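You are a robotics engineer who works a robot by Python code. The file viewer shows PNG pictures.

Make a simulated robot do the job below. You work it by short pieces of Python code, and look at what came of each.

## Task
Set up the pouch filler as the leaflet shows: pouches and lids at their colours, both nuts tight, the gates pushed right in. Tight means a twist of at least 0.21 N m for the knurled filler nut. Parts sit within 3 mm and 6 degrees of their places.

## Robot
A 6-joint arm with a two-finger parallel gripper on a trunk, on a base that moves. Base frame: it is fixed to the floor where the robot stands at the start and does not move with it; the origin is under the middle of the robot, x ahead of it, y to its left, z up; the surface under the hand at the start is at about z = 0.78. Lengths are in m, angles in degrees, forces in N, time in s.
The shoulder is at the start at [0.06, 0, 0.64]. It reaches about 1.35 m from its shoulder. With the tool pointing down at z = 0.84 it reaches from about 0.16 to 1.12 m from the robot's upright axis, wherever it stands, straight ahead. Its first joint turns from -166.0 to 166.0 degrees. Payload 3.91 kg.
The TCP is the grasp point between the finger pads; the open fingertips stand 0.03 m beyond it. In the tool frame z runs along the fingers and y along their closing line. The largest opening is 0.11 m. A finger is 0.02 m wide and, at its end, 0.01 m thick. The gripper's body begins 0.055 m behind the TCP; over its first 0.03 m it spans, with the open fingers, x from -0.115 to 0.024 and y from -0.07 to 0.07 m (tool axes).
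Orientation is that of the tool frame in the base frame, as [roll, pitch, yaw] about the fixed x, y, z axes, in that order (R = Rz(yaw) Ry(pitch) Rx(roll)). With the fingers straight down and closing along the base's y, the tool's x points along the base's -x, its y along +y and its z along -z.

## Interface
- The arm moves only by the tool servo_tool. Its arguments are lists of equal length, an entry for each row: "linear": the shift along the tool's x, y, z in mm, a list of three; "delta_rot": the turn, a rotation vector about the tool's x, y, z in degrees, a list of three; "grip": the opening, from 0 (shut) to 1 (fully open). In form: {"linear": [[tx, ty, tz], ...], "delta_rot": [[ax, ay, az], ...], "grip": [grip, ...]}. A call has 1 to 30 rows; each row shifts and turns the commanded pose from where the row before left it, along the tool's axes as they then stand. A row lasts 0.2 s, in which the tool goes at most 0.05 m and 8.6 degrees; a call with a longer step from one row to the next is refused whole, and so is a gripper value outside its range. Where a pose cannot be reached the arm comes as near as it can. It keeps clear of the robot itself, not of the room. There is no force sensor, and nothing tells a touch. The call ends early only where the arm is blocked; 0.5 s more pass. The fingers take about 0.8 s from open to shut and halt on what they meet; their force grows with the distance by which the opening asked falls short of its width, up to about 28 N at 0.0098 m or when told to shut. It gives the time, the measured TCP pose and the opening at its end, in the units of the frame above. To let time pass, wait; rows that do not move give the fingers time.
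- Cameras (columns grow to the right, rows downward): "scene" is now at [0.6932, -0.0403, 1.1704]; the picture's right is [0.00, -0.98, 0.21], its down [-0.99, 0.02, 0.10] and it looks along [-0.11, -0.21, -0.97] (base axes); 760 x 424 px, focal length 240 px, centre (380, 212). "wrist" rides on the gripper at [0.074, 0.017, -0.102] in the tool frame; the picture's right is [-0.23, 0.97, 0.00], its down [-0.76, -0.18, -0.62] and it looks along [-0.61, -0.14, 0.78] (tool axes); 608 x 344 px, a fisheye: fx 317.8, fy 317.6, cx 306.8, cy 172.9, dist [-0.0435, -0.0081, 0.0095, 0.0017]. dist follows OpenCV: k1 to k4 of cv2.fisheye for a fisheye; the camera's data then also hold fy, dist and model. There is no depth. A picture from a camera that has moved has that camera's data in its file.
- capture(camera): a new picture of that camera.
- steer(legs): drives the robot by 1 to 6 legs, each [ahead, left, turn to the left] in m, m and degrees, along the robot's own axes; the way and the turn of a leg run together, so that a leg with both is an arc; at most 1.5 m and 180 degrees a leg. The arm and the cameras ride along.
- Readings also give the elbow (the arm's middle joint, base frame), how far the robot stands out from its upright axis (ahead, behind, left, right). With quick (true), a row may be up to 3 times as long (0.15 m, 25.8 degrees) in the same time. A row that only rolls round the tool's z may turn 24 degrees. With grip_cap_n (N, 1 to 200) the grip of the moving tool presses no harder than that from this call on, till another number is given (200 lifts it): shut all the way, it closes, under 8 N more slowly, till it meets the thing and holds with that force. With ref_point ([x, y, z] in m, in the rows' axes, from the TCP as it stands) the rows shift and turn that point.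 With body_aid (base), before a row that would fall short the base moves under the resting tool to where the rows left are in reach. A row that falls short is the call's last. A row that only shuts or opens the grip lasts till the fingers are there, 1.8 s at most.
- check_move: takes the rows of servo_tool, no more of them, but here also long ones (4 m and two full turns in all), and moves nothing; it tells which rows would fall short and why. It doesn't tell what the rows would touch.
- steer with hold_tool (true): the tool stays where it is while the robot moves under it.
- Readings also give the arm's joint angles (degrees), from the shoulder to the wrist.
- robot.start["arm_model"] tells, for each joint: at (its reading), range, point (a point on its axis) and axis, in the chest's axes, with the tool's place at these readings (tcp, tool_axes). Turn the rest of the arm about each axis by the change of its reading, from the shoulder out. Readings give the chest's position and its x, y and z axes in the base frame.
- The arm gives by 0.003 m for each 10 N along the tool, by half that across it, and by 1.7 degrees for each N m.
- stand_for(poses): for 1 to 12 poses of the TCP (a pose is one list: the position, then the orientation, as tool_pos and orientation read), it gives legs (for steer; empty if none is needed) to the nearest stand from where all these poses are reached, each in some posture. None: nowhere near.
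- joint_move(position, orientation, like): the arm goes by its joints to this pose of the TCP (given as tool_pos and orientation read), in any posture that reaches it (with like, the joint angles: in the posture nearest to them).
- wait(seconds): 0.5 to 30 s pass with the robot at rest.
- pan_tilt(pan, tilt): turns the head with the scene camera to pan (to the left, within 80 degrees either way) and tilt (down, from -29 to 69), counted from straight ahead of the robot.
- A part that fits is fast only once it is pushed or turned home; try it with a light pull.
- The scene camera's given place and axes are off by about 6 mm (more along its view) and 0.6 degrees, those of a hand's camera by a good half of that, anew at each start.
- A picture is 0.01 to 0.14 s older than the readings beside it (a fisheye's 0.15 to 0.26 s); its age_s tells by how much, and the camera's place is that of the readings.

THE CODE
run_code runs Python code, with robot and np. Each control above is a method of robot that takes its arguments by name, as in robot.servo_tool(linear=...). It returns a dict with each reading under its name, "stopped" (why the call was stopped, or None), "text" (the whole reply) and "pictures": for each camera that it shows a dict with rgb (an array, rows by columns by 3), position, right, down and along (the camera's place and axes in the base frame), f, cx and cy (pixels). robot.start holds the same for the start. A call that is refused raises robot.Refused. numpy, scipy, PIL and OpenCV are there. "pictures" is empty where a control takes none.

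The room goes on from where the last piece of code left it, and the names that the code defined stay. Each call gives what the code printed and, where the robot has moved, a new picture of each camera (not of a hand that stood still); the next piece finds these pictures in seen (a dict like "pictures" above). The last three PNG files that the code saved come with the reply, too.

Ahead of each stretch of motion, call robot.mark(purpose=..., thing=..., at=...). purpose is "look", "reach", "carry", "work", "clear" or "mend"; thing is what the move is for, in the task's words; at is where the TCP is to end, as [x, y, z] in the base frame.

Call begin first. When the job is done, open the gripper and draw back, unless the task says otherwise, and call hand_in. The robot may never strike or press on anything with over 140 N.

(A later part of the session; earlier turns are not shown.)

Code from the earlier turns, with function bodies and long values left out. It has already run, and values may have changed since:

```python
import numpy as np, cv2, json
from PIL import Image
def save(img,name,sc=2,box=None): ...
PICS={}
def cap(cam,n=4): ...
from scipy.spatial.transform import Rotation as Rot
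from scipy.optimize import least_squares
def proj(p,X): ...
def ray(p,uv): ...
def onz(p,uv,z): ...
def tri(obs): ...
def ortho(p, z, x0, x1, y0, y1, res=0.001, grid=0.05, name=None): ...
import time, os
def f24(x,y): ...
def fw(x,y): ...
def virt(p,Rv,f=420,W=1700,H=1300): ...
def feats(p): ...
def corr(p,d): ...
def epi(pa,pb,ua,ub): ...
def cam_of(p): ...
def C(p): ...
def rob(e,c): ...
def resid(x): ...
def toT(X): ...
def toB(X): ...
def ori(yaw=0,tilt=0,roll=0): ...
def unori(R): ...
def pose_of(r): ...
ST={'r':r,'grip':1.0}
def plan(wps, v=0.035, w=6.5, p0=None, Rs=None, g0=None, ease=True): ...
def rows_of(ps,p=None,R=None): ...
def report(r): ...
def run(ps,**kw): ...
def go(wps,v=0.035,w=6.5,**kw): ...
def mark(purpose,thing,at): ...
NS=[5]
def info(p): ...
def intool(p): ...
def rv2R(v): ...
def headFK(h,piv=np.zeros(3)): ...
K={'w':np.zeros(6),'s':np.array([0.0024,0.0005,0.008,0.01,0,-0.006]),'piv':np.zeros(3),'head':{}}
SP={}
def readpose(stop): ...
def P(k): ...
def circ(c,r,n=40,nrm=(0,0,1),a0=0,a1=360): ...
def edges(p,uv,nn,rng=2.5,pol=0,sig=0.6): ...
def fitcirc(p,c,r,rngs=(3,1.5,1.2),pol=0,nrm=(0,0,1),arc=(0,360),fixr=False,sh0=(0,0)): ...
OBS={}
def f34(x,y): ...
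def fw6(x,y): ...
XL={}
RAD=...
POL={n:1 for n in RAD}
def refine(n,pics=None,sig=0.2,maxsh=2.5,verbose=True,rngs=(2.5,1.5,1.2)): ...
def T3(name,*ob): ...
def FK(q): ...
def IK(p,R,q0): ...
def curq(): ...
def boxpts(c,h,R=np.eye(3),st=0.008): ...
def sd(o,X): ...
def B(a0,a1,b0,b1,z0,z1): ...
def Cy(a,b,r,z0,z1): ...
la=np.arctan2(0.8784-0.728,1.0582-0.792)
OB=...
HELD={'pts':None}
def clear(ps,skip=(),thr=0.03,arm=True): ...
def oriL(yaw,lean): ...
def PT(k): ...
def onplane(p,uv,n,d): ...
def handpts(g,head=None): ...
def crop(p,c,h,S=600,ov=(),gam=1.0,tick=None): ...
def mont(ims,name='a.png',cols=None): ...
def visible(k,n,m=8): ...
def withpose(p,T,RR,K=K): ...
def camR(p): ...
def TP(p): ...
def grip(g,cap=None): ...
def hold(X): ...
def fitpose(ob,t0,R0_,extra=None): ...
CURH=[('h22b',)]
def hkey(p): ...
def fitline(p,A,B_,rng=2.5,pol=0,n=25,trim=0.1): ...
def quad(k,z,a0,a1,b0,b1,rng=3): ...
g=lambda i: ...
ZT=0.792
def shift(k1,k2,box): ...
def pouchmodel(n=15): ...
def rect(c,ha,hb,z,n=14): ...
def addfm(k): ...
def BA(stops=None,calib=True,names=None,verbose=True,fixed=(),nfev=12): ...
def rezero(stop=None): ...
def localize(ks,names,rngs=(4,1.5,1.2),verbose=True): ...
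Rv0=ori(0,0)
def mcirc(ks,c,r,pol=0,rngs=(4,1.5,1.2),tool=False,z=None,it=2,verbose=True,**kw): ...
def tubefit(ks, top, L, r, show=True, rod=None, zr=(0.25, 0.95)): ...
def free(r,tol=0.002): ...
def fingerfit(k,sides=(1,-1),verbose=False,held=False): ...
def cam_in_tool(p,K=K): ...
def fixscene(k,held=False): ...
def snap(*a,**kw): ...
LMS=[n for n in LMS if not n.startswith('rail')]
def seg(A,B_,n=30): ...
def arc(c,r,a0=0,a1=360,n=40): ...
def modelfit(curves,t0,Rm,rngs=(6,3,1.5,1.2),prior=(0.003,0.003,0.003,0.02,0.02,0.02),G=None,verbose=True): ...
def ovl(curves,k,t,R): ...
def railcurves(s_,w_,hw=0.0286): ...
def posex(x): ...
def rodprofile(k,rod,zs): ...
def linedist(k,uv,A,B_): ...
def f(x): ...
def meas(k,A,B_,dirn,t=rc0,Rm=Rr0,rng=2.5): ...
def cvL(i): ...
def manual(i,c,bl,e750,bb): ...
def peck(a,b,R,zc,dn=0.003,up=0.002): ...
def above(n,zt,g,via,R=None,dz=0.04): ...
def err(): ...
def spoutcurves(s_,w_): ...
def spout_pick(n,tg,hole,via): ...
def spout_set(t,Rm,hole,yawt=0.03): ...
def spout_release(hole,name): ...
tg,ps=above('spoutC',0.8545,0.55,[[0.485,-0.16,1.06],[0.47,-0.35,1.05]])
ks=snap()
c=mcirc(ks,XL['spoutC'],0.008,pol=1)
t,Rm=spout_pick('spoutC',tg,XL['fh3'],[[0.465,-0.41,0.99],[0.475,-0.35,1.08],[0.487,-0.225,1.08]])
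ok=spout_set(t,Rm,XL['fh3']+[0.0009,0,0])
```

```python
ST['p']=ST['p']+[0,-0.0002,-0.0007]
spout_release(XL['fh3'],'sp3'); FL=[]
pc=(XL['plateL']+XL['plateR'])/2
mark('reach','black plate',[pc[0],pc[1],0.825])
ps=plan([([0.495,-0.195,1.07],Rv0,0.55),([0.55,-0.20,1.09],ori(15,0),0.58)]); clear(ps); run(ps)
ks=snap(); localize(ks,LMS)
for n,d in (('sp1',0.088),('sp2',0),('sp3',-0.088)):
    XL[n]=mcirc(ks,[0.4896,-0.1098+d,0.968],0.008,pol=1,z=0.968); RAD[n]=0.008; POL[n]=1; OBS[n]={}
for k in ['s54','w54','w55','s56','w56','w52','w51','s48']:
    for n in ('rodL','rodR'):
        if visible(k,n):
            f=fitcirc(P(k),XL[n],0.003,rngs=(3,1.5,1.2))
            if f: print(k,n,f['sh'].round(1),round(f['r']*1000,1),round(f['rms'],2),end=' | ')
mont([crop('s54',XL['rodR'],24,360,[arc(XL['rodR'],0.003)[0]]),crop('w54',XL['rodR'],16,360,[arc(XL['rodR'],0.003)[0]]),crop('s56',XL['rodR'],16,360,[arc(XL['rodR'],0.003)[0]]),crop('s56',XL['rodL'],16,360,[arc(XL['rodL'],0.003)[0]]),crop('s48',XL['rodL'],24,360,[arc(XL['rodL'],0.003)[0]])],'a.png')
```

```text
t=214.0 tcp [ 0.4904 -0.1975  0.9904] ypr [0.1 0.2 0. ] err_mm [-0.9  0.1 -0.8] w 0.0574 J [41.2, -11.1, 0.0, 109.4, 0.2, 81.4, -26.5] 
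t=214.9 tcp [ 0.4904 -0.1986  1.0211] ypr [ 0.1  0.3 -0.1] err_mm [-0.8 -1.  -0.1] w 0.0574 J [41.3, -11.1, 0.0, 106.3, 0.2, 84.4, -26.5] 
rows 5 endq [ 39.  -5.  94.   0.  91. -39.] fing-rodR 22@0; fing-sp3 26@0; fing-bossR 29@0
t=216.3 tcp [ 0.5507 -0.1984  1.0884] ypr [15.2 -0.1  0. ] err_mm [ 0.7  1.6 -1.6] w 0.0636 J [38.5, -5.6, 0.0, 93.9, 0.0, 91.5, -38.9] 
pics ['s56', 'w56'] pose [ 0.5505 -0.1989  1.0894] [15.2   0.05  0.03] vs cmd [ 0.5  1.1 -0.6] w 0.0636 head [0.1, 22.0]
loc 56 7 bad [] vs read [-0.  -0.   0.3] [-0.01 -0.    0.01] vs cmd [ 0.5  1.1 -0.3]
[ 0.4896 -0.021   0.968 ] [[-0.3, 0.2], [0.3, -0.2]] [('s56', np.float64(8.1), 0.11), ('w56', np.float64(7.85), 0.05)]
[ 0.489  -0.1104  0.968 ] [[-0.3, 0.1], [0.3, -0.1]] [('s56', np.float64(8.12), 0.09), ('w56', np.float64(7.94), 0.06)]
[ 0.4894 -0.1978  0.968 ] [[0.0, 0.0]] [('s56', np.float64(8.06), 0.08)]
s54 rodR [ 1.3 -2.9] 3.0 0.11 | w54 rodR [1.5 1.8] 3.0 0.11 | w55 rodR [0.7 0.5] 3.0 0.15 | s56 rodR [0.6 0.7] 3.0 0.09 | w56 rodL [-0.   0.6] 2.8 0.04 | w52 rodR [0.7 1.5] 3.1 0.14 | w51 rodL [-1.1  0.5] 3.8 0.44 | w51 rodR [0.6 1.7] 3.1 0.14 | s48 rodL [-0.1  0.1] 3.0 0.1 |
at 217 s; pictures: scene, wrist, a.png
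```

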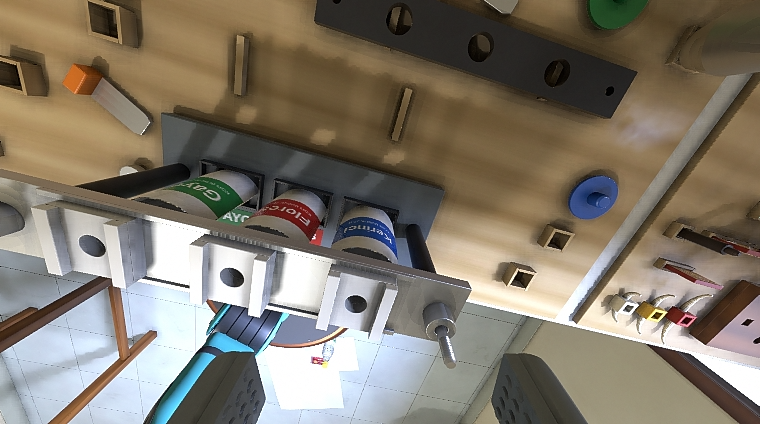

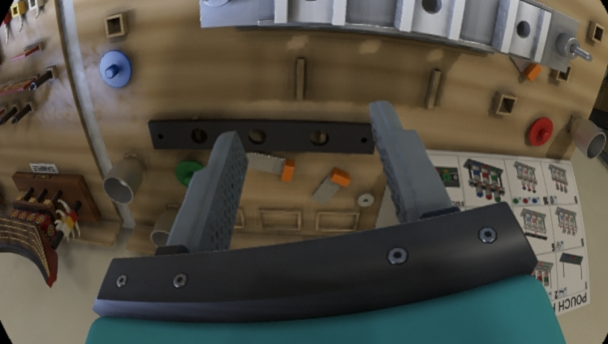

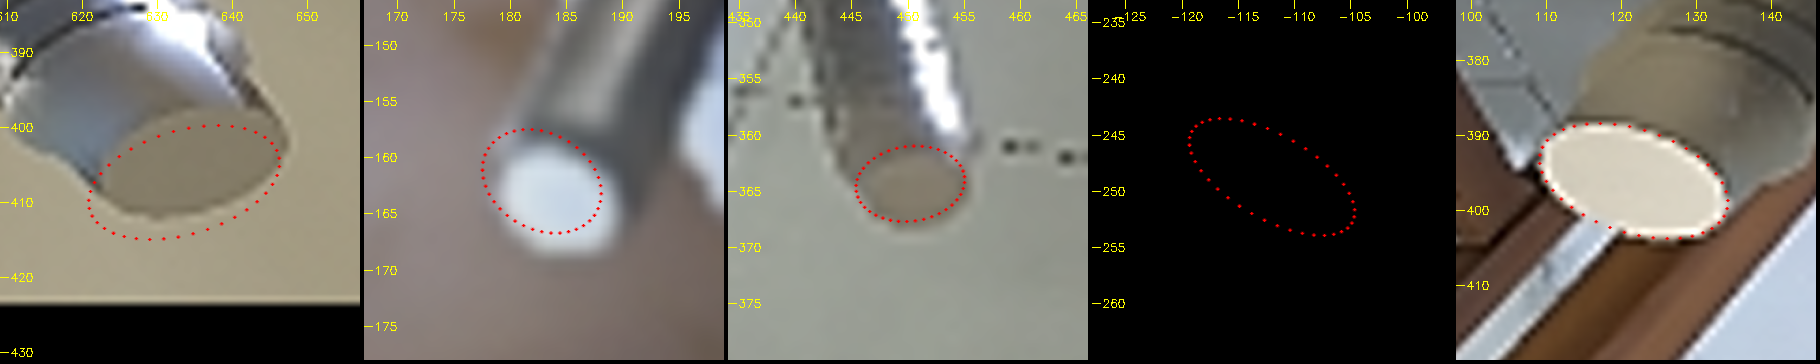

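```python
LN=np.array([-np.cos(la),0,np.sin(la)]); L0=np.array([0.7285,0,0.7945]); LU=np.array([np.sin(la),0,np.cos(la)]); LB=np.array([0,1.,0])
def leafimg(k,c,hs,res):
    g=np.arange(-hs,hs+1)*res; Bv,Uv=np.meshgrid(-g,-g); X=c+Bv[...,None]*LB+Uv[...,None]*LU; uv=proj(P(k),X).astype(np.float32)
    h,w=PICS[k]['rgb'].shape[:2]; ok=(uv[...,0].min()>2)&(uv[...,0].max()<w-3)&(uv[...,1].min()>2)&(uv[...,1].max()<h-3)&((c-P(k)['position'])@P(k)['along']>0.03)
    return cv2.remap(cv2.cvtColor(PICS[k]['rgb'],cv2.COLOR_RGB2GRAY).astype(np.float32),uv[...,0],uv[...,1],cv2.INTER_CUBIC),ok
im,_=leafimg('s5',L0+[0,0.13,0]+LU*0.11,420,0.0005); Image.fromarray(np.clip(im[200:650],0,255).astype(np.uint8)).save('a.png')
XL['lidR']=mcirc(['s47','w47','s26'],[0.6715,0.223,0.800],0.031,rngs=(6,3,1.5,1.2),it=3)
XL['lidB']=mcirc(['s30','s32','w32'],[0.600,-0.483,0.800],0.031,rngs=(8,3,1.5,1.2),it=3)
XL['lidG']=mcirc(['s8','s9','s6'],[0.785,-0.39,0.800],0.031,rngs=(8,3,1.5,1.2),it=3)
mont([crop('s47',XL['lidR'],90,450,[arc(XL['lidR'],0.031)[0]]),crop('s30',XL['lidB'],55,450,[arc(XL['lidB'],0.031)[0]]),crop('s8',XL['lidG'],50,450,[arc(XL['lidG'],0.031)[0]]),crop('s15',(533,107),36,450,[arc(XL['lidG'],0.031)[0]])],'b.png')
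```

```text
[0.6706 0.2237 0.8032] [[-0.7, 0.2], [0.2, -0.2], [0.4, -0.1]] [('s47', np.float64(31.15), 0.41), ('w47', np.float64(29.96), 0.1), ('s26', np.float64(29.85), 0.09)]
[ 0.5952 -0.4765  0.8045] [[-0.2, -0.1], [0.4, -0.3], [-0.1, -0.2]] [('s30', np.float64(29.78), 0.11), ('s32', np.float64(29.49), 0.13), ('w32', np.float64(29.47), 0.22)]
[ 0.7903 -0.3797  0.8039] [[0.0, 0.1], [0.0, 0.1], [-0.1, 0.0]] [('s8', np.float64(29.76), 0.1), ('s9', np.float64(29.78), 0.17), ('s6', np.float64(29.75), 0.13)]
at 217 s; pictures: a.png, b.png
```

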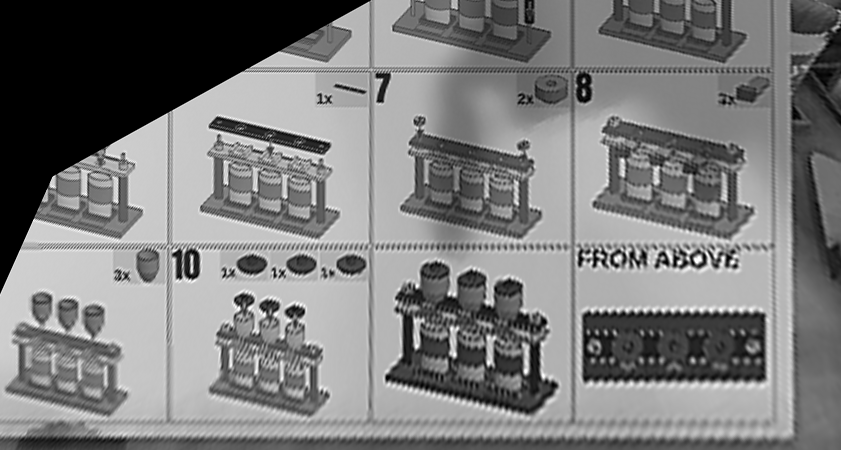

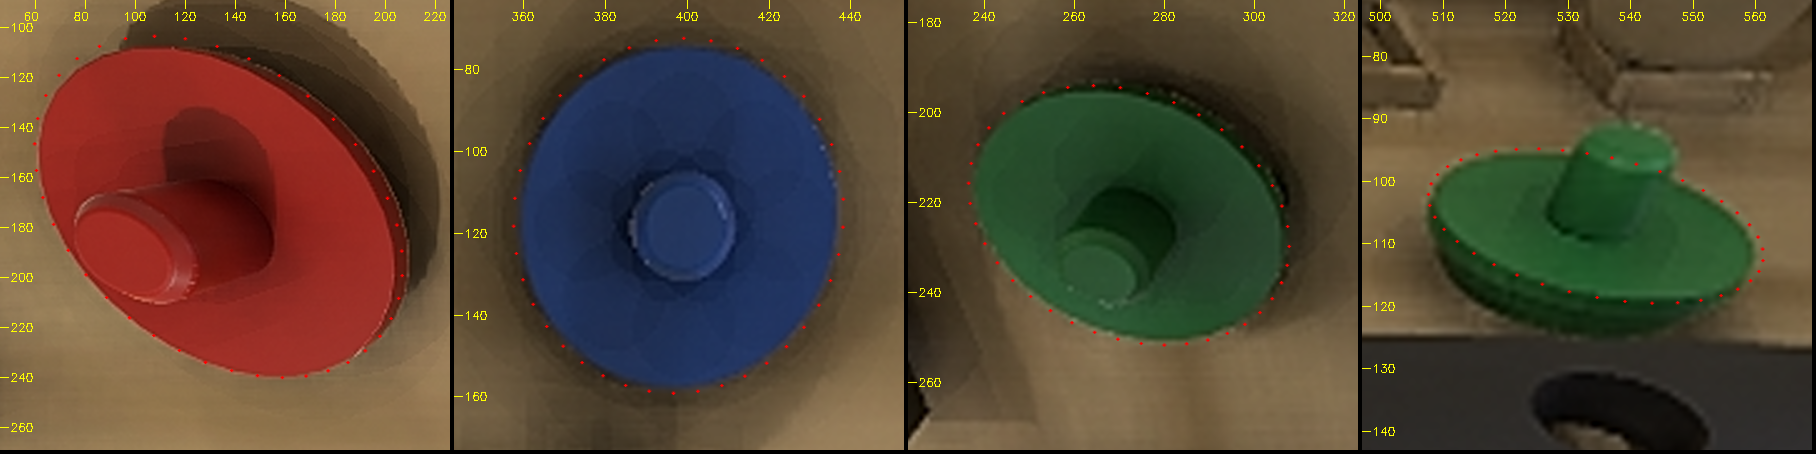

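```python
LP={}
for i,(u,v,ref) in enumerate([(625,345,'s5'),(725,345,'s5'),(440,330,'s5'),(520,360,'s5'),(270,350,'s5'),(70,350,'s4'),(670,180,'s5'),(470,190,'s5'),(270,180,'s5'),(230,265,'s5'),(90,180,'s4')]):
    c=L0+[0,0.13,0]+LU*0.11+LB*(420-u)*0.0005+LU*(220-v)*0.0005; LP['lf%d'%i]=(c,ref); XL['lf%d'%i]=c.copy(); OBS['lf%d'%i]={}
LREF={n:leafimg(ref,c,32,0.0008)[0] for n,(c,ref) in LP.items()}
def hpf(a,s1): return cv2.GaussianBlur(a,(0,0),s1)-cv2.GaussianBlur(a,(0,0),7)
def leafobs(k,n):
    c=XL[n]; im,ok=leafimg(k,c,40,0.0008)
    if not ok: return None
    p=P(k); J=np.array([proj(p,c+d*0.0008)-proj(p,c) for d in (LB,LU)]); sv=np.linalg.svd(J)[1]
    if sv[1]<0.22: return None
    a=hpf(im,1.2); b=hpf(LREF[n],max(1.2,0.8/sv[1]) )[4:-4,4:-4]
    m=cv2.matchTemplate(a,b,cv2.TM_CCOEFF_NORMED); _,mx,_,(x,y)=cv2.minMaxLoc(m)
    if mx<0.8 or min(x,y)<2 or max(x,y)>m.shape[0]-3: return None
    sx=x+0.5*(m[y,x-1]-m[y,x+1])/(m[y,x-1]-2*mx+m[y,x+1])-12; sy=y+0.5*(m[y-1,x]-m[y+1,x])/(m[y-1,x]-2*mx+m[y+1,x])-12
    return proj(p,c-sx*0.0008*LB-sy*0.0008*LU)
for n in ('lidR','lidB','lidG'): RAD[n]=0.0298; POL[n]=0; OBS[n]={}
def localize(ks,names,rngs=(4,1.5,1.2),verbose=True):
    st=PICS[ks[0]]['stop']; used=[]
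    for k in ks:
        for n in names:
            if n in XL and visible(k,n):
                if n in LP:
                    uv=leafobs(k,n)
                    if uv is not None: OBS[n][k]=(uv,0.3); used.append((k,n))
                    continue
                f=fitcirc(P(k),XL[n],RAD[n],pol=POL.get(n,0),rngs=rngs)
                if f and f['rms']<0.22 and f['n']>=44 and abs(f['r']-RAD[n])<(0.0003 if n[:3]=='rod' else 0.0008) and np.linalg.norm(f['sh'])<6: OBS[n][k]=(f['uv'],0.2+f['rms']+(0.2 if n[:3]=='lid' else 0)); used.append((k,n))
    if verbose is None: return
    RP=readpose(st); bad=[]
    for it in range(2):
        def f(x):
            T,R=RP[0]+x[:3],rv2R(x[3:])@RP[1]; cs={k:withpose(PICS[k],T,R) for k in ks}
            return np.concatenate([rob((proj(cs[k],XL[n])-OBS[n][k][0])/OBS[n][k][1],2) for k,n in used]+[x[:3]/0.0006,x[3:]/0.001])
        so=least_squares(f,np.zeros(6),x_scale=0.001); SP[st]=(RP[0]+so.x[:3],rv2R(so.x[3:])@RP[1]); nb=len(bad)
        for k,n in list(used):
            e=proj(P(k),XL[n])-OBS[n][k][0]
            if np.linalg.norm(e)>1.0: bad.append((k,n,e.round(1).tolist())); OBS[n].pop(k); used.remove((k,n))
        if len(bad)==nb: break
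    if verbose: print('loc',st,len(used),'bad',bad,'vs read',(so.x[:3]*1000).round(1),np.degrees(so.x[3:]).round(2),'vs cmd',((SP[st][0]-PICS[ks[0]]['cmd'][0])*1000).round(1))
EXTRA=list(LP)+['lidR','lidB','lidG']
good=[k for k in PICS if k not in('w0','w6','w8','w9','w10','s1','s13','w13','s14','w14','s36','w36','s16','w16','s17','w17','s18','w18','s21','w21','s23','w23','s35','w35','s38','w38','s41','w41','s42','w42','s43','w43')]
for k in good: localize([k],EXTRA,verbose=None)
for n in ('rodL2','rodR2'): XL[n]=XL[n[:4]].copy(); RAD[n]=0.003; POL[n]=0; OBS[n]={}
for n in ('rodL','rodR'):
    for k in list(OBS[n]):
        if PICS[k]['stop']>=46: OBS[n].pop(k)
for k in good:
    if PICS[k]['stop']>=46: localize([k],['rodL2','rodR2'],verbose=None,rngs=(3,1.5,1.2))
for k in ['s51','w51','s52','w52','s54','w54','s55','w55','s56','w56']: localize([k],['sp1']+(['sp2'] if int(k[1:])>=54 else [])+(['sp3'] if int(k[1:])>=56 else []),verbose=None)
print({n:len(OBS[n]) for n in EXTRA+['rodL2','rodR2','sp1','sp2','sp3']})
t0=time.time(); E,byp=BA(nfev=6); print(time.time()-t0)
nb=0
for k,e in E.items():
    for n,q in zip(byp[k],e):
        if np.linalg.norm(q)>0.9: OBS[n].pop(k); nb+=1
print('dropped',nb); E,byp=BA(nfev=6)
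for n in ['rodL','rodR','rodL2','rodR2','fh1','fh2','fh3','sp1','sp2','sp3','plateL','plateR','nut','nut2','lidR','lidB','lidG']: print(n,XL[n].round(4),end='; ')
for i in (34,37,39,40,43,44,45): print('\n',i,SP[i][0].round(4),unori(SP[i][1]).round(2),end='')
```

```text
{'lf0': 18, 'lf1': 20, 'lf2': 17, 'lf3': 21, 'lf4': 20, 'lf5': 14, 'lf6': 13, 'lf7': 10, 'lf8': 12, 'lf9': 15, 'lf10': 11, 'lidR': 21, 'lidB': 18, 'lidG': 14, 'rodL2': 3, 'rodR2': 9, 'sp1': 7, 'sp2': 4, 'sp3': 1}
cost 84.0 w [ 1.87 -3.26 -2.6 ] [ 0.19 -0.02  0.02] s [ 1.18 -0.85 17.18] [ 0.64 -0.01 -0.35] piv [-0.3  0.3 -0.2] f [ 9.5  0.8 29.8] in [-0.25  0.06  0.08  0.36 -0.03 -0.01] dt {'W': [-1.0, 1.3, -0.1]}
{'s53': 0.03, 's54': 0.16, 's56': 0.06, 'w53': 0.12, 'w54': 0.07, 'w55': 0.03, 'w56': 0.07}
stop 55 vs read [0.2 0.1 0.5] [ 0.01 -0.01 -0.01] vs cmd [-0.7 -0.3 -0.6] [-0.02 -0.32  0.21]
stop 56 vs read [-0.   0.1 -0.1] [-0.01  0.01 -0.03] vs cmd [ 0.5  1.2 -0.7] [ 0.03 -0.04  0.16]
6.747529983520508
dropped 2
cost 81.9 w [ 1.87 -3.26 -2.59] [ 0.19 -0.01  0.02] s [ 1.18 -0.88 17.18] [ 0.64 -0.02 -0.35] piv [-0.2  0.3 -0.2] f [ 9.5  0.8 29.8] in [-0.26  0.07  0.08  0.37 -0.02 -0.02] dt {'W': [-1.0, 1.3, -0.1]}
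{'s53': 0.03, 's54': 0.16, 's56': 0.06, 'w53': 0.12, 'w54': 0.07, 'w55': 0.03, 'w56': 0.07}
stop 55 vs read [0.2 0.1 0.5] [ 0.01 -0.01 -0.01] vs cmd [-0.7 -0.3 -0.6] [-0.02 -0.32  0.21]
stop 56 vs read [-0.   0.1 -0.1] [-0.01  0.01 -0.03] vs cmd [ 0.5  1.2 -0.7] [ 0.03 -0.04  0.16]
rodL [0.4887 0.0418 0.9998]; rodR [ 0.4881 -0.2623  0.9996]; rodL2 [0.4891 0.0417 1.0001]; rodR2 [ 0.4887 -0.2621  1.0001]; fh1 [ 0.4895 -0.022   0.9577]; fh2 [ 0.4896 -0.11    0.9578]; fh3 [ 0.4896 -0.1979  0.9578]; sp1 [ 0.49   -0.0213  0.9679]; sp2 [ 0.4894 -0.1104  0.9679]; sp3 [ 0.4894 -0.1978  0.968 ]; plateL [ 0.7086 -0.1107  0.812 ]; plateR [ 0.7082 -0.4149  0.8119]; nut [0.4636 0.1048 0.8068]; nut2 [ 0.8304 -0.0889  0.807 ]; lidR [0.6703 0.2235 0.8036]; lidB [ 0.5952 -0.4769  0.8038]; lidG [ 0.7904 -0.3797  0.8038]; 
 34 [ 0.4884 -0.1107  1.0265] [90.08  0.12 -0.16]
 37 [ 0.4889 -0.111   0.9943] [89.98 -0.09 -0.78]
 39 [ 0.4887 -0.1101  0.99  ] [ 8.989e+01 -7.000e-02 -1.700e-01]
 40 [ 0.4886 -0.1101  0.9844] [89.91 -0.1  -0.23]
 43 [ 0.4891 -0.11    0.9798] [89.97 -0.58 -0.51]
 44 [ 0.4892 -0.1109  0.9754] [ 9.002e+01 -4.000e-02 -3.300e-01]
 45 [ 0.4894 -0.1102  0.9584] [89.97  0.31 -0.64]
at 217 s; pictures: none, as the robot has not moved
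```

```python
rodL=XL['rodL2'].copy(); rodR=XL['rodR2'].copy(); rodC=(rodL+rodR)/2; rodyaw=-np.degrees(np.arctan2(rodL[0]-rodR[0],rodL[1]-rodR[1])); print(rodC,rodyaw)
LMS=LMS+EXTRA
OB['plate']=B(0.683,0.734,-0.433,-0.093,ZT,0.812); OB['gate2']=B(0.752,0.80,-0.295,-0.205,ZT,0.797)
R90=ori(89.85,-0.15,0); XL['pc']=(XL['plateL']+XL['plateR'])/2
tg,ps=above('pc',0.8275,0.58,[],R=R90,dz=0.04)
ps=plan([([0.66,-0.245,1.05],ori(60,0),0.58),(tg+[0,0,0.11],R90,0.58),(tg+[0,0,0.04],R90,0.58,0.02)],w=7.5); clear(ps+plan([(tg,R90,0.55)],p0=ps[-1][0],Rs=R90,g0=0.55))
run(ps); ks=snap(); localize(ks,LMS); print(unori(SP[NS[0]][1]))
print([meas(ks[0],[s_*0.0255,-0.02,0],[s_*0.0255,0.08,0],[s_,0,0],t=XL['pc'],Rm=Rot.from_euler('z',-0.075,degrees=True).as_matrix(),rng=4) for s_ in (1,-1)])
```

```text
[ 0.48887236 -0.11018595  1.00008859] -0.06825259550124484
rows 18 endq [  38.   14.   99.   -0.   67. -113.] fing-gate2 2@17; fing-table 5@17; fing-plate 6@17
rows 17 endq [  38.   14.   99.   -0.   67. -113.] fing-gate2 3@16; fing-plate 5@16; fing-table 5@16
t=220.8 tcp [ 0.7112 -0.2643  0.8682] ypr [90.2 -0.3 -0.1] err_mm [ 2.8 -1.5  0.7] w 0.0636 J [38.1, 12.3, 0.0, 96.6, -0.2, 70.6, -113.2] 
pics ['s57', 'w57'] pose [ 0.7101 -0.2641  0.8681] [90.19 -0.33 -0.15] vs cmd [ 1.7 -1.3  0.6] w 0.0636 head [0.1, 22.0]
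loc 57 1 bad [] vs read [-0.2  0.2  0.2] [0. 0. 0.] vs cmd [ 1.5 -1.1  0.8]
[90.19202187 -0.32241684 -0.14487788]
[-0.58, -1.33]
at 221 s; pictures: scene, wrist
```

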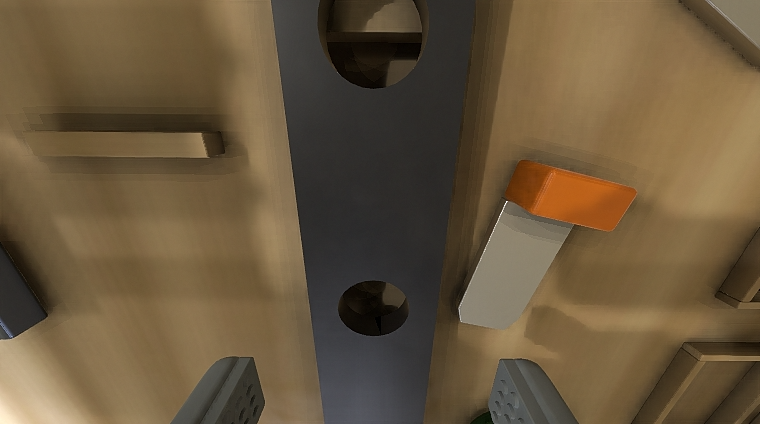

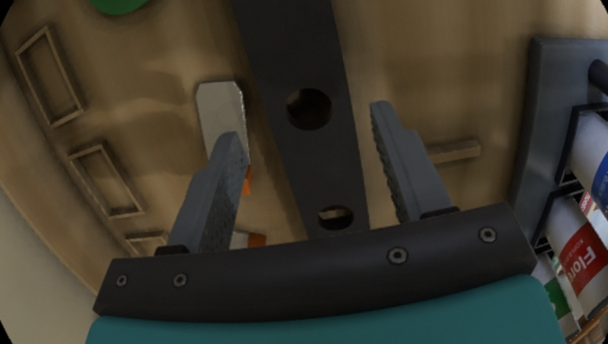

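```python
c=mcirc(ks,XL['plateh2'],0.0132,pol=0,rngs=(3,1.5,1.2)); print(XL['plateh2'])
Rp0=Rot.from_euler('z',-0.075,degrees=True).as_matrix()
for k in ks: print([meas(k,[s_*0.024,-0.04,0],[s_*0.024,0.05,0],[s_,0,0],t=c,Rm=Rp0,rng=5) for s_ in (1,-1)])
print([meas(k,[-0.024,-0.1,-0.010],[-0.024,0.1,-0.010],[0,0,-1],t=XL['pc'],Rm=Rp0,rng=3) for k in ('s22','s25','s19','s15')],[meas(k,[-0.02,0.17,0],[0.02,0.17,0],[0,1,0],t=XL['pc'],Rm=Rp0,rng=3) for k in ('s33','s22','s26')])
print(fitcirc(P('s33'),XL['plateL'],0.0045,pol=1))
```

```text
[ 0.7085 -0.2631  0.8126] [[-0.1, -0.0], [-0.1, 0.0]] [('s57', np.float64(13.39), 0.11), ('w57', np.float64(13.32), 0.13)]
[ 0.70838935 -0.26262298  0.81205367]
[0.04, -0.01]
[0.02, -0.01]
[-0.19, 0.06, -0.07, 0.07] [0.07, 0.02, 2.73]
{'uv': array([594.82826791, 303.21336026]), 'sh': array([ 0.06628392, -0.07059489]), 'r': np.float64(0.004727637599770033), 'rms': 0.06290893034862666, 'n': 48}
at 221 s; pictures: none, as the robot has not moved
```

```python
e=err(); tg=np.array([0.7085,-0.2629,0.8275]); R90=ori(89.65,0.05,0.05)
run(plan([(tg-e+[0,0,0.014],R90,0.53,0.015),(tg-e,R90,0.53,0.008)])); r=grip(0,200)
assert 0.045<r['grip_width']<0.05
OB.pop('plate'); LMS=[n for n in LMS if not n.startswith('plate')]
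HELD['pts']=boxpts([0,0,0.0205],[0.17,0.024,0.005])
mark('carry','black plate',[rodC[0],rodC[1],0.9995])
ps=plan([(tg-e+[0,0,0.03],R90,0,0.012),([0.67,-0.235,0.97],R90,0),([0.58,-0.15,1.05],R90,0),([rodC[0]+0.006,rodC[1],1.05],R90,0,0.025),([rodC[0]-0.0003,rodC[1]+0.0003,1.04],R90,0,0.008),([rodC[0]-0.0003,rodC[1]+0.0003,1.030],R90,0,0.005)],v=0.03); clear(ps)
run(ps)
ST['r']=robot.pan_tilt(pan=0,tilt=-21); CURH[0]=('h58',)
ks=snap(); localize(ks,LMS); print(unori(SP[NS[0]][1]))
```

```text
t=222.8 tcp [ 0.7084 -0.2599  0.8284] ypr [89.7 -0.3 -0.1] err_mm [1.5 1.9 1.7] w 0.0584 J [37.9, 13.2, 0.0, 99.7, -0.2, 66.7, -112.6] 
t=223.8 tcp [ 0.7084 -0.2598  0.8281] ypr [89.7 -0.3 -0.1] err_mm [1.4 2.  1.4] w 0.0474 J [37.9, 13.2, 0.0, 99.7, -0.2, 66.7, -112.6] 
rows 22 endq [  31.  -14.  108.    0.   86. -106.] held-rodR 4@21; held-rodL 5@21; fing-table 11@0; held-table 15@0; held-gate2 23@0; fing-sp2 26@21
t=229.4 tcp [ 0.4886 -0.109   1.0292] ypr [89.7 -0.3  0. ] err_mm [-0.   0.8 -0.8] w 0.0475 J [31.1, -14.4, 0.0, 108.2, -0.2, 86.0, -105.8] 
pics ['s58', 'w58'] pose [ 0.4883 -0.1102  1.0289] [ 8.962e+01 -3.300e-01 -4.000e-02] vs cmd [-0.3 -0.3 -1.1] w 0.0475 head [0.1, -21.1]
loc 58 11 bad [] vs read [-0.1  0.1  0.3] [ 0.04 -0.01 -0.02] vs cmd [-0.4 -0.2 -0.7]
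[ 8.96008391e+01 -2.82911423e-01 -5.14900938e-02]
at 231 s; pictures: scene, wrist
```

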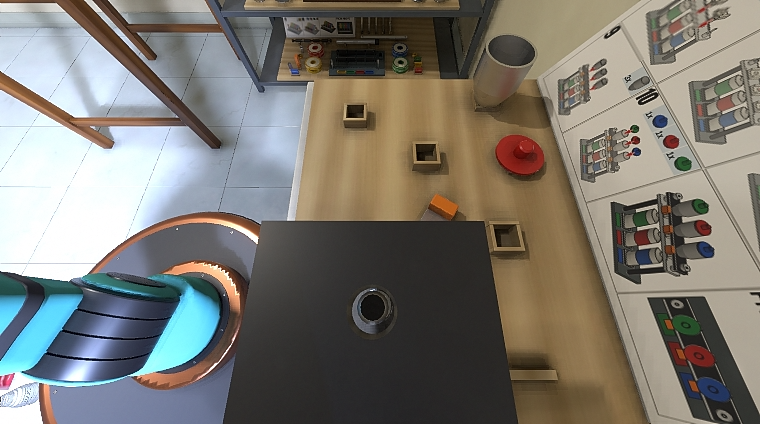

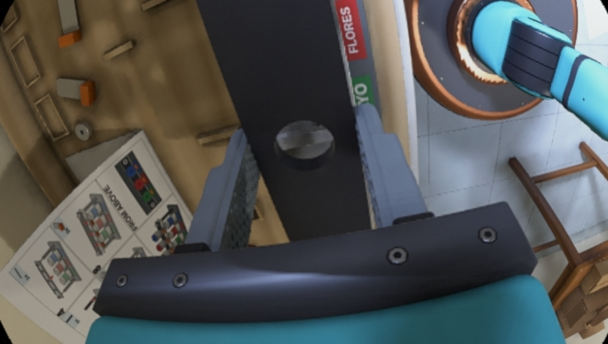

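```python
def platecurves(s_,w_):
    return [(s_,seg([sx*0.024,0.168,0],[sx*0.024,0.132,0])) for sx in(1,-1)]+[(s_,seg([-0.022,0.170,0],[0.022,0.170,0])),(w_,arc([0,0,0],0.0133,160,380,30)),(w_,seg([0.024,-0.06,0],[0.024,-0.015,0])),(w_,seg([-0.024,-0.05,0],[-0.024,-0.015,0]))]
def platefit(ks,hp,hR,rngs=(8,4,2,1.2),show=True,tip=True):
    T,R=SP[PICS[ks[0]]['stop']]; cv=platecurves(*ks); t,Rm=modelfit(cv,T+R@hp,R@hR,rngs=rngs,prior=(0.001,0.002,0.002,0.01,0.005,0.005))
    print('plate',t.round(4),np.degrees(Rot.from_matrix(Rm).as_rotvec()).round(2),[(nm,((rod-(t+Rm@[0,y,-0.01]))*1000).round(2).tolist()) for nm,y,rod in (('L',0.1521,rodL),('R',-0.1521,rodR))])
    hl=t+Rm@[0,0.1521,0]
    f=fitcirc(P(ks[0]),rodL,0.003,rngs=(4,2,1.2)); q=onz(P(ks[0]),f['uv'],rodL[2]); print('rod tip seen',q.round(4),round(f['r']*1000,2),round(f['rms'],2),'tip-hole',((q-(t+Rm@[0,0.1521,-0.01]))*1000).round(2))
    if show: mont([crop(ks[0],hl,32,500,[arc(hl,0.0046)[0],arc(t+Rm@[0,0.1521,-0.01],0.0046)[0],arc(q,f['r'])[0]],gam=0.6),crop(ks[0],(375,320),(160,104),769,[ovl(cv,ks[0],t,Rm)],gam=0.7),crop(ks[1],(300,100),100,500,[ovl(cv,ks[1],t,Rm)],gam=0.6)][::2],'a.png')
    return t,Rm,(t-T)@R,R.T@Rm
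t,Rm,hp,hR=platefit(ks,np.array([0.003,0,0.016]),ori(89.7,-0.3,-0.1).T@Rp0)
```

```text
fit dx [-0.03  1.98 -0.11] [ 0.02 -0.04  0.07] [('s58', 27, -0.0, 0.09), ('s58', 26, 0.0, 0.19), ('s58', 30, -0.0, 0.03), ('w58', 29, 0.3, 0.29), ('w58', 30, 0.0, 0.07), ('w58', 30, 0.0, 0.12)]
plate [ 0.4881 -0.1111  1.0132] [ 0.04  0.01 -0.1 ] [('L', [0.64, 0.74, -3.17]), ('R', [0.81, 1.16, -2.97])]
rod tip seen [0.4882 0.0415 1.0001] 2.91 0.12 tip-hole [-0.21  0.53 -3.17]
at 231 s; pictures: a.png
```

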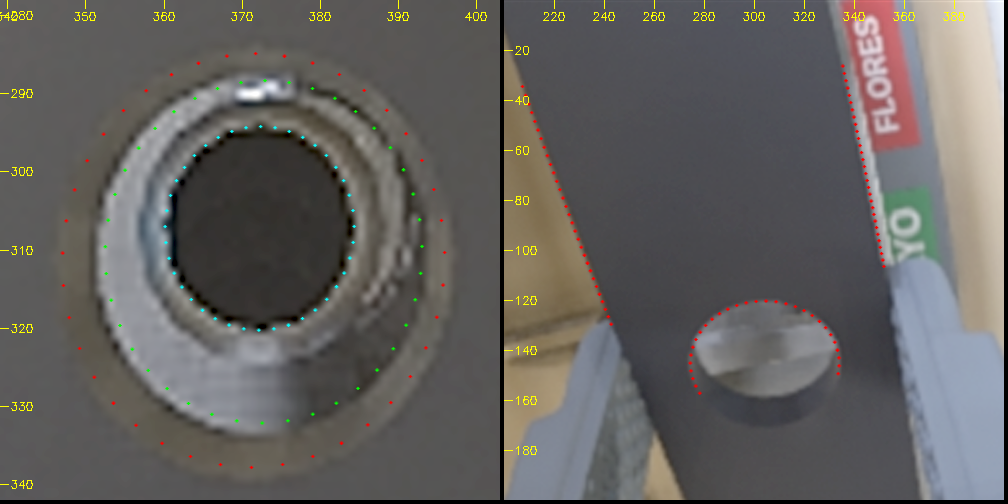

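```python
cv=platecurves(*ks)
for sel in ('s','w'):
    t_,R_=modelfit([c for c in cv if c[0][0]==sel],t,Rm,rngs=(2,1.2,1.2),prior=(0.002,0.002,0.002,0.002,0.001,0.02)); print(sel,(t_+R_@[0,0.1521*(sel=='s'),0]).round(4),np.degrees(Rot.from_matrix(R_).as_rotvec()).round(3))
print({n:(proj(P(k),XL[n])-OBS[n][k][0]).round(2).tolist() for k in ks for n in OBS if k in OBS[n]})
E,byp=BA(nfev=5); print(K['head'][('h58',)],SP[58][0].round(4),unori(SP[58][1]).round(2))
t,Rm,hp,hR=platefit(ks,hp,hR,rngs=(3,2,1.2),show=False)
```

```text
fit dx [-0.05  0.01  0.06] [-0.02 -0.   -0.02] [('s58', 27, -0.0, 0.09), ('s58', 26, 0.0, 0.17), ('s58', 30, 0.0, 0.03)]
s [0.4884 0.041  1.0132] [ 0.012  0.006 -0.121]
fit dx [ 0.02 -0.08  0.05] [ 0.01 -0.   -0.04] [('w58', 29, 0.2, 0.25), ('w58', 30, -0.0, 0.06), ('w58', 30, 0.0, 0.11)]
w [ 0.4882 -0.1112  1.0132] [ 0.041  0.009 -0.141]
{'lf2': [0.11, 0.01], 'lf3': [0.23, -0.04], 'lf4': [0.06, 0.02], 'lf5': [0.01, 0.05], 'lf9': [0.09, -0.04], 'lidR': [0.03, 0.11], 'nut2': [0.25, 0.07], 'lf0': [0.27, 0.07], 'lf1': [0.14, -0.09], 'lf6': [0.21, -0.14]}
cost 82.9 w [ 1.87 -3.25 -2.6 ] [ 0.19 -0.01  0.02] s [ 1.18 -0.92 17.16] [ 0.64 -0.01 -0.35] piv [-0.2  0.3 -0.2] f [ 9.5  0.8 29.8] in [-0.26  0.06  0.08  0.37 -0.   -0.01] dt {'W': [-1.0, 1.3, -0.1]}
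{'s56': 0.06, 's58': 0.03, 'w55': 0.03, 'w56': 0.07, 'w57': 0.04, 'w58': 0.07}
stop 57 vs read [-0.2  0.2  0.1] [0. 0. 0.] vs cmd [ 1.6 -1.1  0.8] [-0.17 -0.15  0.34]
stop 58 vs read [-0.1  0.2  0.1] [ 0.02 -0.    0.  ] vs cmd [-0.4 -0.1 -0.9] [-0.35 -0.09 -0.02]
[-0.04781495  0.01044141] [ 0.4882 -0.11    1.0291] [ 8.963e+01 -3.000e-01 -4.000e-02]
fit dx [ 0.02 -0.04  0.02] [-0.   -0.08 -0.04] [('s58', 27, -0.0, 0.08), ('s58', 26, 0.0, 0.18), ('s58', 30, 0.0, 0.03), ('w58', 29, 0.2, 0.24), ('w58', 30, 0.0, 0.07), ('w58', 30, 0.0, 0.1)]
plate [ 0.4881 -0.1111  1.013 ] [ 0.01 -0.07 -0.11] [('L', [0.6, 0.73, -2.96]), ('R', [0.85, 1.15, -2.88])]
rod tip seen [0.4883 0.0415 1.0001] 2.9 0.11 tip-hole [-0.2   0.53 -2.96]
at 231 s; pictures: none, as the robot has not moved
```

```python
p0=ST['p'].copy()
r=run(plan([(p0+[-0.0001,0.00065,-0.001],None,0,0.002),(p0+[-0.0001,0.00065,-0.008],None,0,0.0025)],ease=False))
if free(r,0.002): r=run(plan([(p0+[-0.0001,0.00065,-0.0175],None,0,0.003)],ease=False))
ks=snap(); localize(ks,LMS); t,Rm,hp,hR=platefit(ks,hp,hR,rngs=(4,2,1.2)); print(hp)
```

```text
t=232.7 tcp [ 0.4873 -0.1093  1.0216] ypr [89.7 -0.3  0. ] err_mm [-1.2 -0.  -0.4] w 0.0475 J [31.0, -14.5, 0.0, 109.1, -0.2, 85.3, -105.8] 
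t=233.8 tcp [ 0.4903 -0.1099  1.0121] ypr [89.7 -0.3  0. ] err_mm [ 1.8 -0.7 -0.4] w 0.0475 J [31.1, -14.4, 0.0, 110.0, -0.2, 84.2, -105.8] 
pics ['s59', 'w59'] pose [ 0.489  -0.1104  1.0122] [ 8.962e+01 -2.900e-01 -2.000e-02] vs cmd [ 0.5 -1.2 -0.3] w 0.0475 head [0.1, -21.1]
loc 59 11 bad [] vs read [-0.5  0.2 -0.2] [0.01 0.02 0.02] vs cmd [ 0.  -1.  -0.4]
fit dx [-0.02  0.01  0.05] [-0.03 -0.05 -0.01] [('s59', 27, -0.0, 0.09), ('s59', 27, 0.0, 0.13), ('s59', 30, 0.0, 0.04), ('w59', 25, 0.2, 0.48), ('w59', 30, -0.0, 0.08), ('w59', 30, 0.1, 0.14)]
plate [ 0.4884 -0.1114  0.9961] [ 0.01 -0.07 -0.11] [('L', [0.32, 0.96, 14.01]), ('R', [0.54, 1.38, 14.06])]
rod tip seen [0.4885 0.0414 1.0001] 2.98 0.1 tip-hole [-0.22  0.7  14.01]
[1.05066414e-03 4.62667536e-05 1.60351688e-02]
at 234 s; pictures: scene, wrist, a.png
```

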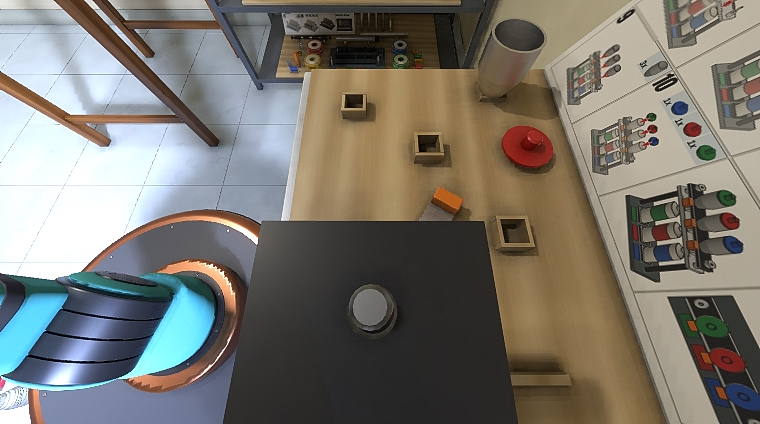

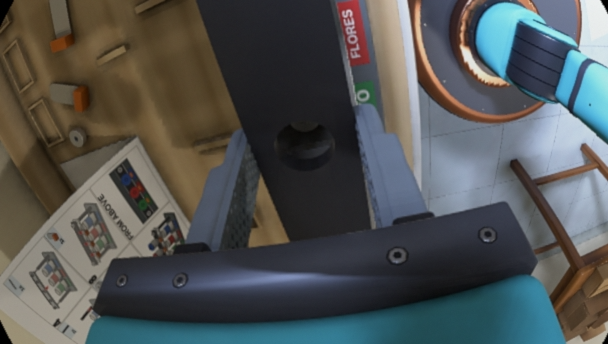

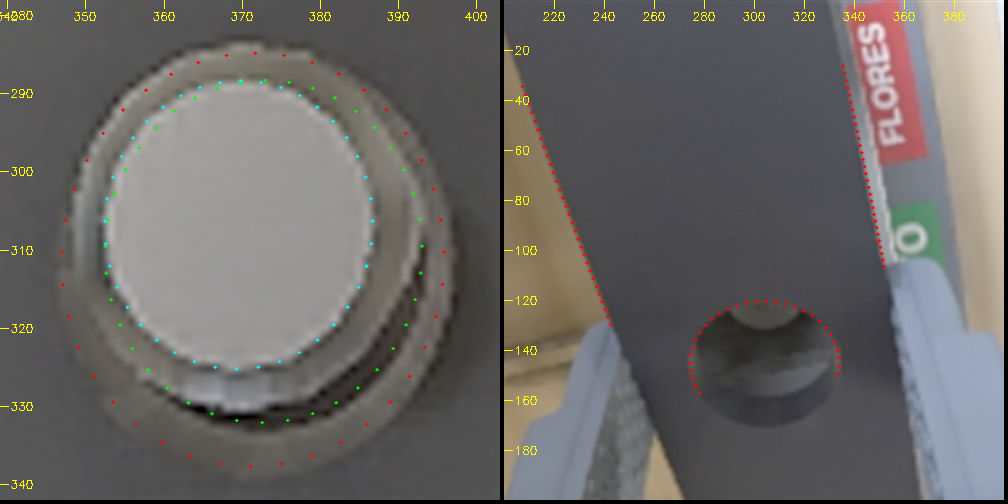

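```python
p0=ST['p'].copy()
r=run(plan([(p0+[-0.0002,0.0009,-0.001],None,0,0.002)],ease=False))
ks=snap(); localize(ks,LMS); t,Rm,hp,hR=platefit(ks,hp,hR,rngs=(4,2,1.2),show=False)
```

```text
t=234.8 tcp [ 0.4895 -0.1083  1.0097] ypr [89.7 -0.3  0. ] err_mm [ 1.2  0.1 -1.8] w 0.0475 J [31.0, -14.4, 0.0, 110.2, -0.2, 84.1, -105.7] 
pics ['s60', 'w60'] pose [ 0.4885 -0.1094  1.0099] [ 8.966e+01 -2.600e-01 -2.000e-02] vs cmd [ 0.2 -1.  -1.6] w 0.0475 head [0.1, -21.1]
loc 60 10 bad [] vs read [ 0.  -0.1  0.2] [-0.   -0.01 -0.01] vs cmd [ 0.2 -1.2 -1.4]
fit dx [0.   0.   0.04] [-0.01  0.02 -0.  ] [('s60', 27, -0.0, 0.1), ('s60', 27, 0.0, 0.14), ('s60', 30, 0.0, 0.04), ('w60', 23, 0.1, 0.4), ('w60', 30, -0.0, 0.07), ('w60', 30, 0.1, 0.11)]
plate [ 0.4885 -0.1106  0.9941] [ 0.02 -0.09 -0.1 ] [('L', [0.3, 0.22, 15.95]), ('R', [0.47, 0.64, 16.06])]
rod tip seen [0.4884 0.0414 1.0001] 2.95 0.11 tip-hole [-0.31 -0.12 15.95]
at 235 s; pictures: scene, wrist
```

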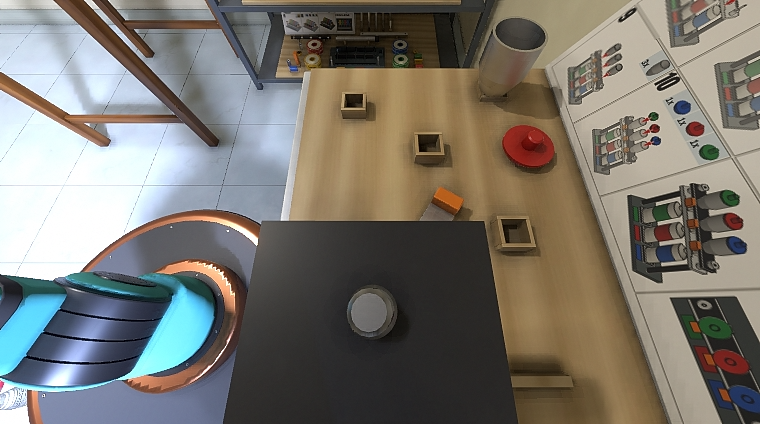

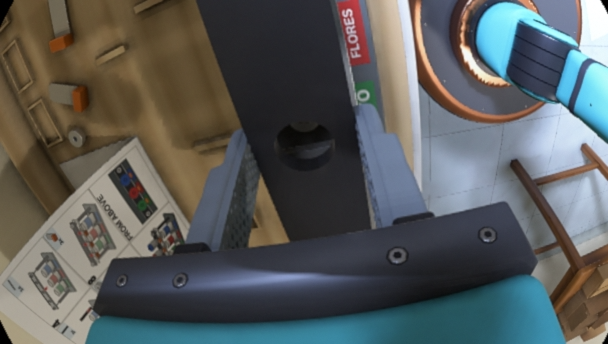

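```python
p0=ST['p'].copy()
r=run(plan([(p0+[-0.0002,0,-0.006],None,0,0.002)],ease=False))
if free(r,0.001): r=run(plan([(p0+[-0.0002,0,-0.0105],None,0,0.002)],ease=False))
ks=snap(); localize(ks,LMS); t,Rm,hp,hR=platefit(ks,hp,hR,rngs=(6,3,1.2),show=False)
```

```text
t=236.4 tcp [ 0.4896 -0.1083  1.0056] ypr [89.7 -0.3  0. ] err_mm [ 1.5 -0.   0.1] w 0.0475 J [30.9, -14.4, 0.0, 110.8, -0.2, 83.5, -105.6] 
t=237.3 tcp [ 0.4894 -0.1088  1.0006] ypr [89.7 -0.3  0. ] err_mm [ 1.4 -0.5 -0.4] w 0.0475 J [30.9, -14.4, 0.0, 111.2, -0.2, 83.1, -105.6] 
pics ['s61', 'w61'] pose [ 0.4891 -0.1093  1.0006] [ 8.966e+01 -3.000e-01  2.000e-02] vs cmd [ 1.  -1.  -0.4] w 0.0475 head [0.1, -21.1]
loc 61 8 bad [] vs read [-0.1  0.3  0.2] [ 0.03 -0.01  0.  ] vs cmd [ 0.9 -0.6 -0.2]
fit dx [ 0.01 -0.01 -0.07] [ 0.02  0.01 -0.  ] [('s61', 27, -0.0, 0.09), ('s61', 27, -0.0, 0.14), ('s61', 29, 0.0, 0.04), ('w61', 22, 0.2, 0.3), ('w61', 30, -0.0, 0.1), ('w61', 30, -0.0, 0.13)]
plate [ 0.489  -0.1101  0.9847] [ 0.03 -0.03 -0.09] [('L', [-0.16, -0.32, 25.26]), ('R', [-0.04, 0.1, 25.44])]
rod tip seen [0.489  0.0418 1.0001] 3.4 0.33 tip-hole [-0.26 -0.27 25.26]
at 238 s; pictures: scene, wrist
```

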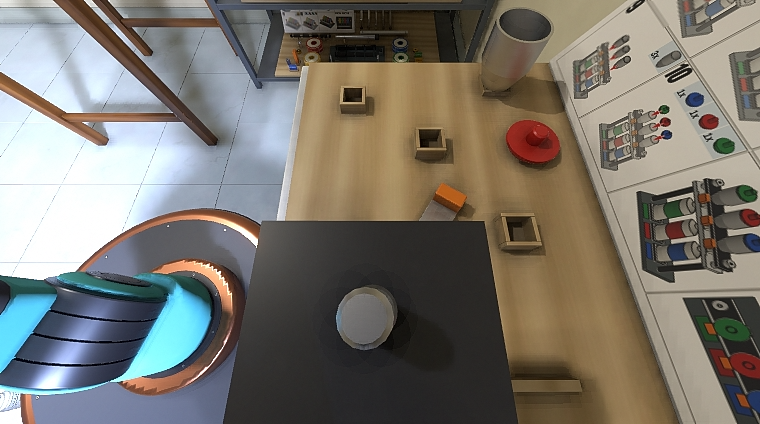

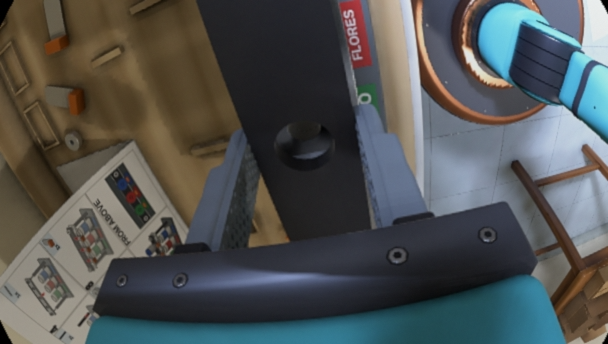

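```python
import inspect
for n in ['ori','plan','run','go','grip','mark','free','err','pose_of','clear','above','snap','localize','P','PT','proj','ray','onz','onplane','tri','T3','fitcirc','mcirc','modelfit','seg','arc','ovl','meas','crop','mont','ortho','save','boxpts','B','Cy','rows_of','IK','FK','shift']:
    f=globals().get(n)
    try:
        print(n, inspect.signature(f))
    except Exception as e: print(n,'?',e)
print(ST['p'],unori(ST['R']),ST['grip'])
print(list(OB.keys()))
print(LMS)
print(XL)
print(CURH, NS)
```

```text
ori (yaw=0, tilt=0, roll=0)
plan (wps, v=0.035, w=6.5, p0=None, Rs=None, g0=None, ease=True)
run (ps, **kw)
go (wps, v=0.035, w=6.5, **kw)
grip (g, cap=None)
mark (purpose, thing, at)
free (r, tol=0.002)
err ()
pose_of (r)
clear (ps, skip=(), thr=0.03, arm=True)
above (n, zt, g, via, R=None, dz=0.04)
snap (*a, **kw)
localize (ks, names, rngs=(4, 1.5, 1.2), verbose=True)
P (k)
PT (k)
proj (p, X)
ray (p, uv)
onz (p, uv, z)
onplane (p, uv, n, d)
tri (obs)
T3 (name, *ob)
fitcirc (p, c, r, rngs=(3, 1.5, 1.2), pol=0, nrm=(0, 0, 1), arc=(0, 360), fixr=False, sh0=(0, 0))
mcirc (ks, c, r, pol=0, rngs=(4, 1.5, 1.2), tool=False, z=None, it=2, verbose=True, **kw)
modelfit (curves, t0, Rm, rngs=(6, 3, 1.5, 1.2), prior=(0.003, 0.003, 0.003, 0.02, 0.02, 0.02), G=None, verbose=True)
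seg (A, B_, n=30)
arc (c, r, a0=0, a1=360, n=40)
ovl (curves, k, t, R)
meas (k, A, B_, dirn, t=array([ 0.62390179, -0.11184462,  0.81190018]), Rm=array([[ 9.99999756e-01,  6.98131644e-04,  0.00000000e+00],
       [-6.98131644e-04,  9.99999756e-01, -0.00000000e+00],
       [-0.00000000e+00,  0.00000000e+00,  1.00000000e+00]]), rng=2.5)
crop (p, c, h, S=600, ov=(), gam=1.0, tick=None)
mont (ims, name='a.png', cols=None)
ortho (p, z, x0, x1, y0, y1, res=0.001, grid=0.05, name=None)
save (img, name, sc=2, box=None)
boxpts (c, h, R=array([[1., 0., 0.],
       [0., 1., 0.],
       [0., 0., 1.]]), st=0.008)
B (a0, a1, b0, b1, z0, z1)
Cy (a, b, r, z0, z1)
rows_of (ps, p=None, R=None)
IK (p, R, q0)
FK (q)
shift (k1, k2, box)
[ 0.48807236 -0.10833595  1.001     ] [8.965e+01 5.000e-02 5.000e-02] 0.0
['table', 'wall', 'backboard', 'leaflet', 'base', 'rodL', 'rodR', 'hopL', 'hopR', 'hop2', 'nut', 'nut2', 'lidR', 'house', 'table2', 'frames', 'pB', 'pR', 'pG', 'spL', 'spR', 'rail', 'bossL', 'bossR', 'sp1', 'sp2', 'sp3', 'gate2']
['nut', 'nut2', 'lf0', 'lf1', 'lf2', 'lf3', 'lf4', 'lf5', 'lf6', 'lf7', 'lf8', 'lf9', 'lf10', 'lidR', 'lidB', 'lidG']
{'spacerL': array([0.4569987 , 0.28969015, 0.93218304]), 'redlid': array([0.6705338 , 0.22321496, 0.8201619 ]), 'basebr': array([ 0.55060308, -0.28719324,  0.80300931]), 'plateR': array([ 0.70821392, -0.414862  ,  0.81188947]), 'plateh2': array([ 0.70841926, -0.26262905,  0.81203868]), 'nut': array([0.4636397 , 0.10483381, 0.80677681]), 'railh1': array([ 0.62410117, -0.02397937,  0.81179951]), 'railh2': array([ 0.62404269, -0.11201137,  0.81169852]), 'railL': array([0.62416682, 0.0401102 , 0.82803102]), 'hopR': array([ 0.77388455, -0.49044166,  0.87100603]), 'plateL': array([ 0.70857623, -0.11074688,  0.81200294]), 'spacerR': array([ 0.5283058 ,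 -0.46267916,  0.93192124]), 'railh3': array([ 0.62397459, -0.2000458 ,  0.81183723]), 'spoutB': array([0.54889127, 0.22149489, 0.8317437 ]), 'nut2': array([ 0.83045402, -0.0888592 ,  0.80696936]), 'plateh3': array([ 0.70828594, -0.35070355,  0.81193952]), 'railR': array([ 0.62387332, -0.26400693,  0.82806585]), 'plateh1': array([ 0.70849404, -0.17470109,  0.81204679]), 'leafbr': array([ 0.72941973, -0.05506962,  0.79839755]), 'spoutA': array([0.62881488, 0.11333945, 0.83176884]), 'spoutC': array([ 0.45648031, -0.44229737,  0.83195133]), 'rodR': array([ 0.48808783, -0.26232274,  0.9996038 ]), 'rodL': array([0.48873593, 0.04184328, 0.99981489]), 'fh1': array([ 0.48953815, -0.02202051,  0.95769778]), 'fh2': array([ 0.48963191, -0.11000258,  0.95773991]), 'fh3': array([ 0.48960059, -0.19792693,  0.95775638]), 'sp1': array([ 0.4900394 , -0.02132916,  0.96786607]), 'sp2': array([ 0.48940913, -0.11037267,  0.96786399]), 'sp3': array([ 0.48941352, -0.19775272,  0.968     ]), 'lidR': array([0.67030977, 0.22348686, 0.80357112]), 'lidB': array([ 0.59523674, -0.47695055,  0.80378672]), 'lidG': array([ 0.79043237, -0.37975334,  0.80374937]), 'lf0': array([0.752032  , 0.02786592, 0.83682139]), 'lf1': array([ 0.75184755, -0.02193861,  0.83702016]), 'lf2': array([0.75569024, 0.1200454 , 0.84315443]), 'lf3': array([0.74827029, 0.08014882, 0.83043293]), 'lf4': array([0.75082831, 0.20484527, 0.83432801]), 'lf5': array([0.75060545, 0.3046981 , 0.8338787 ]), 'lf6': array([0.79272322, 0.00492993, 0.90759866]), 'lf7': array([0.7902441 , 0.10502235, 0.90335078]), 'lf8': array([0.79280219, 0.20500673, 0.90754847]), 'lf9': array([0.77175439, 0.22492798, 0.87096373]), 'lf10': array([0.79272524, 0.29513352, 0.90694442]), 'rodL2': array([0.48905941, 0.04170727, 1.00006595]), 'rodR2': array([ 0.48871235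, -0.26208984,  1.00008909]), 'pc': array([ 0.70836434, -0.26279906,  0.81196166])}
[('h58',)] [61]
at 238 s; pictures: none, as the robot has not moved
```

```python
save(PICS['s61']['rgb'],'a.png',2); save(PICS['w61']['rgb'],'b.png',2)
print(sorted(PICS.keys()))
```

```text
['s0', 's1', 's10', 's11', 's12', 's13', 's14', 's15', 's16', 's17', 's18', 's19', 's2', 's20', 's21', 's22', 's23', 's24', 's25', 's26', 's27', 's28', 's29', 's3', 's30', 's31', 's32', 's33', 's34', 's35', 's36', 's37', 's38', 's39', 's4', 's40', 's41', 's42', 's43', 's44', 's45', 's46', 's47', 's48', 's49', 's5', 's50', 's51', 's52', 's53', 's54', 's55', 's56', 's57', 's58', 's59', 's6', 's60', 's61', 's7', 's8', 's9', 'w0', 'w1', 'w10', 'w11', 'w12', 'w13', 'w14', 'w15', 'w16', 'w17', 'w18', 'w20', 'w21', 'w22', 'w23', 'w24', 'w25', 'w27', 'w28', 'w29', 'w30', 'w31', 'w32', 'w33', 'w34', 'w35', 'w36', 'w37', 'w38', 'w39', 'w40', 'w41', 'w42', 'w43', 'w44', 'w45', 'w46', 'w47', 'w48', 'w49', 'w50', 'w51', 'w52', 'w53', 'w54', 'w55', 'w56', 'w57', 'w58', 'w59', 'w6', 'w60', 'w61', 'w7', 'w8', 'w9']
at 238 s; pictures: a.png, b.png
```

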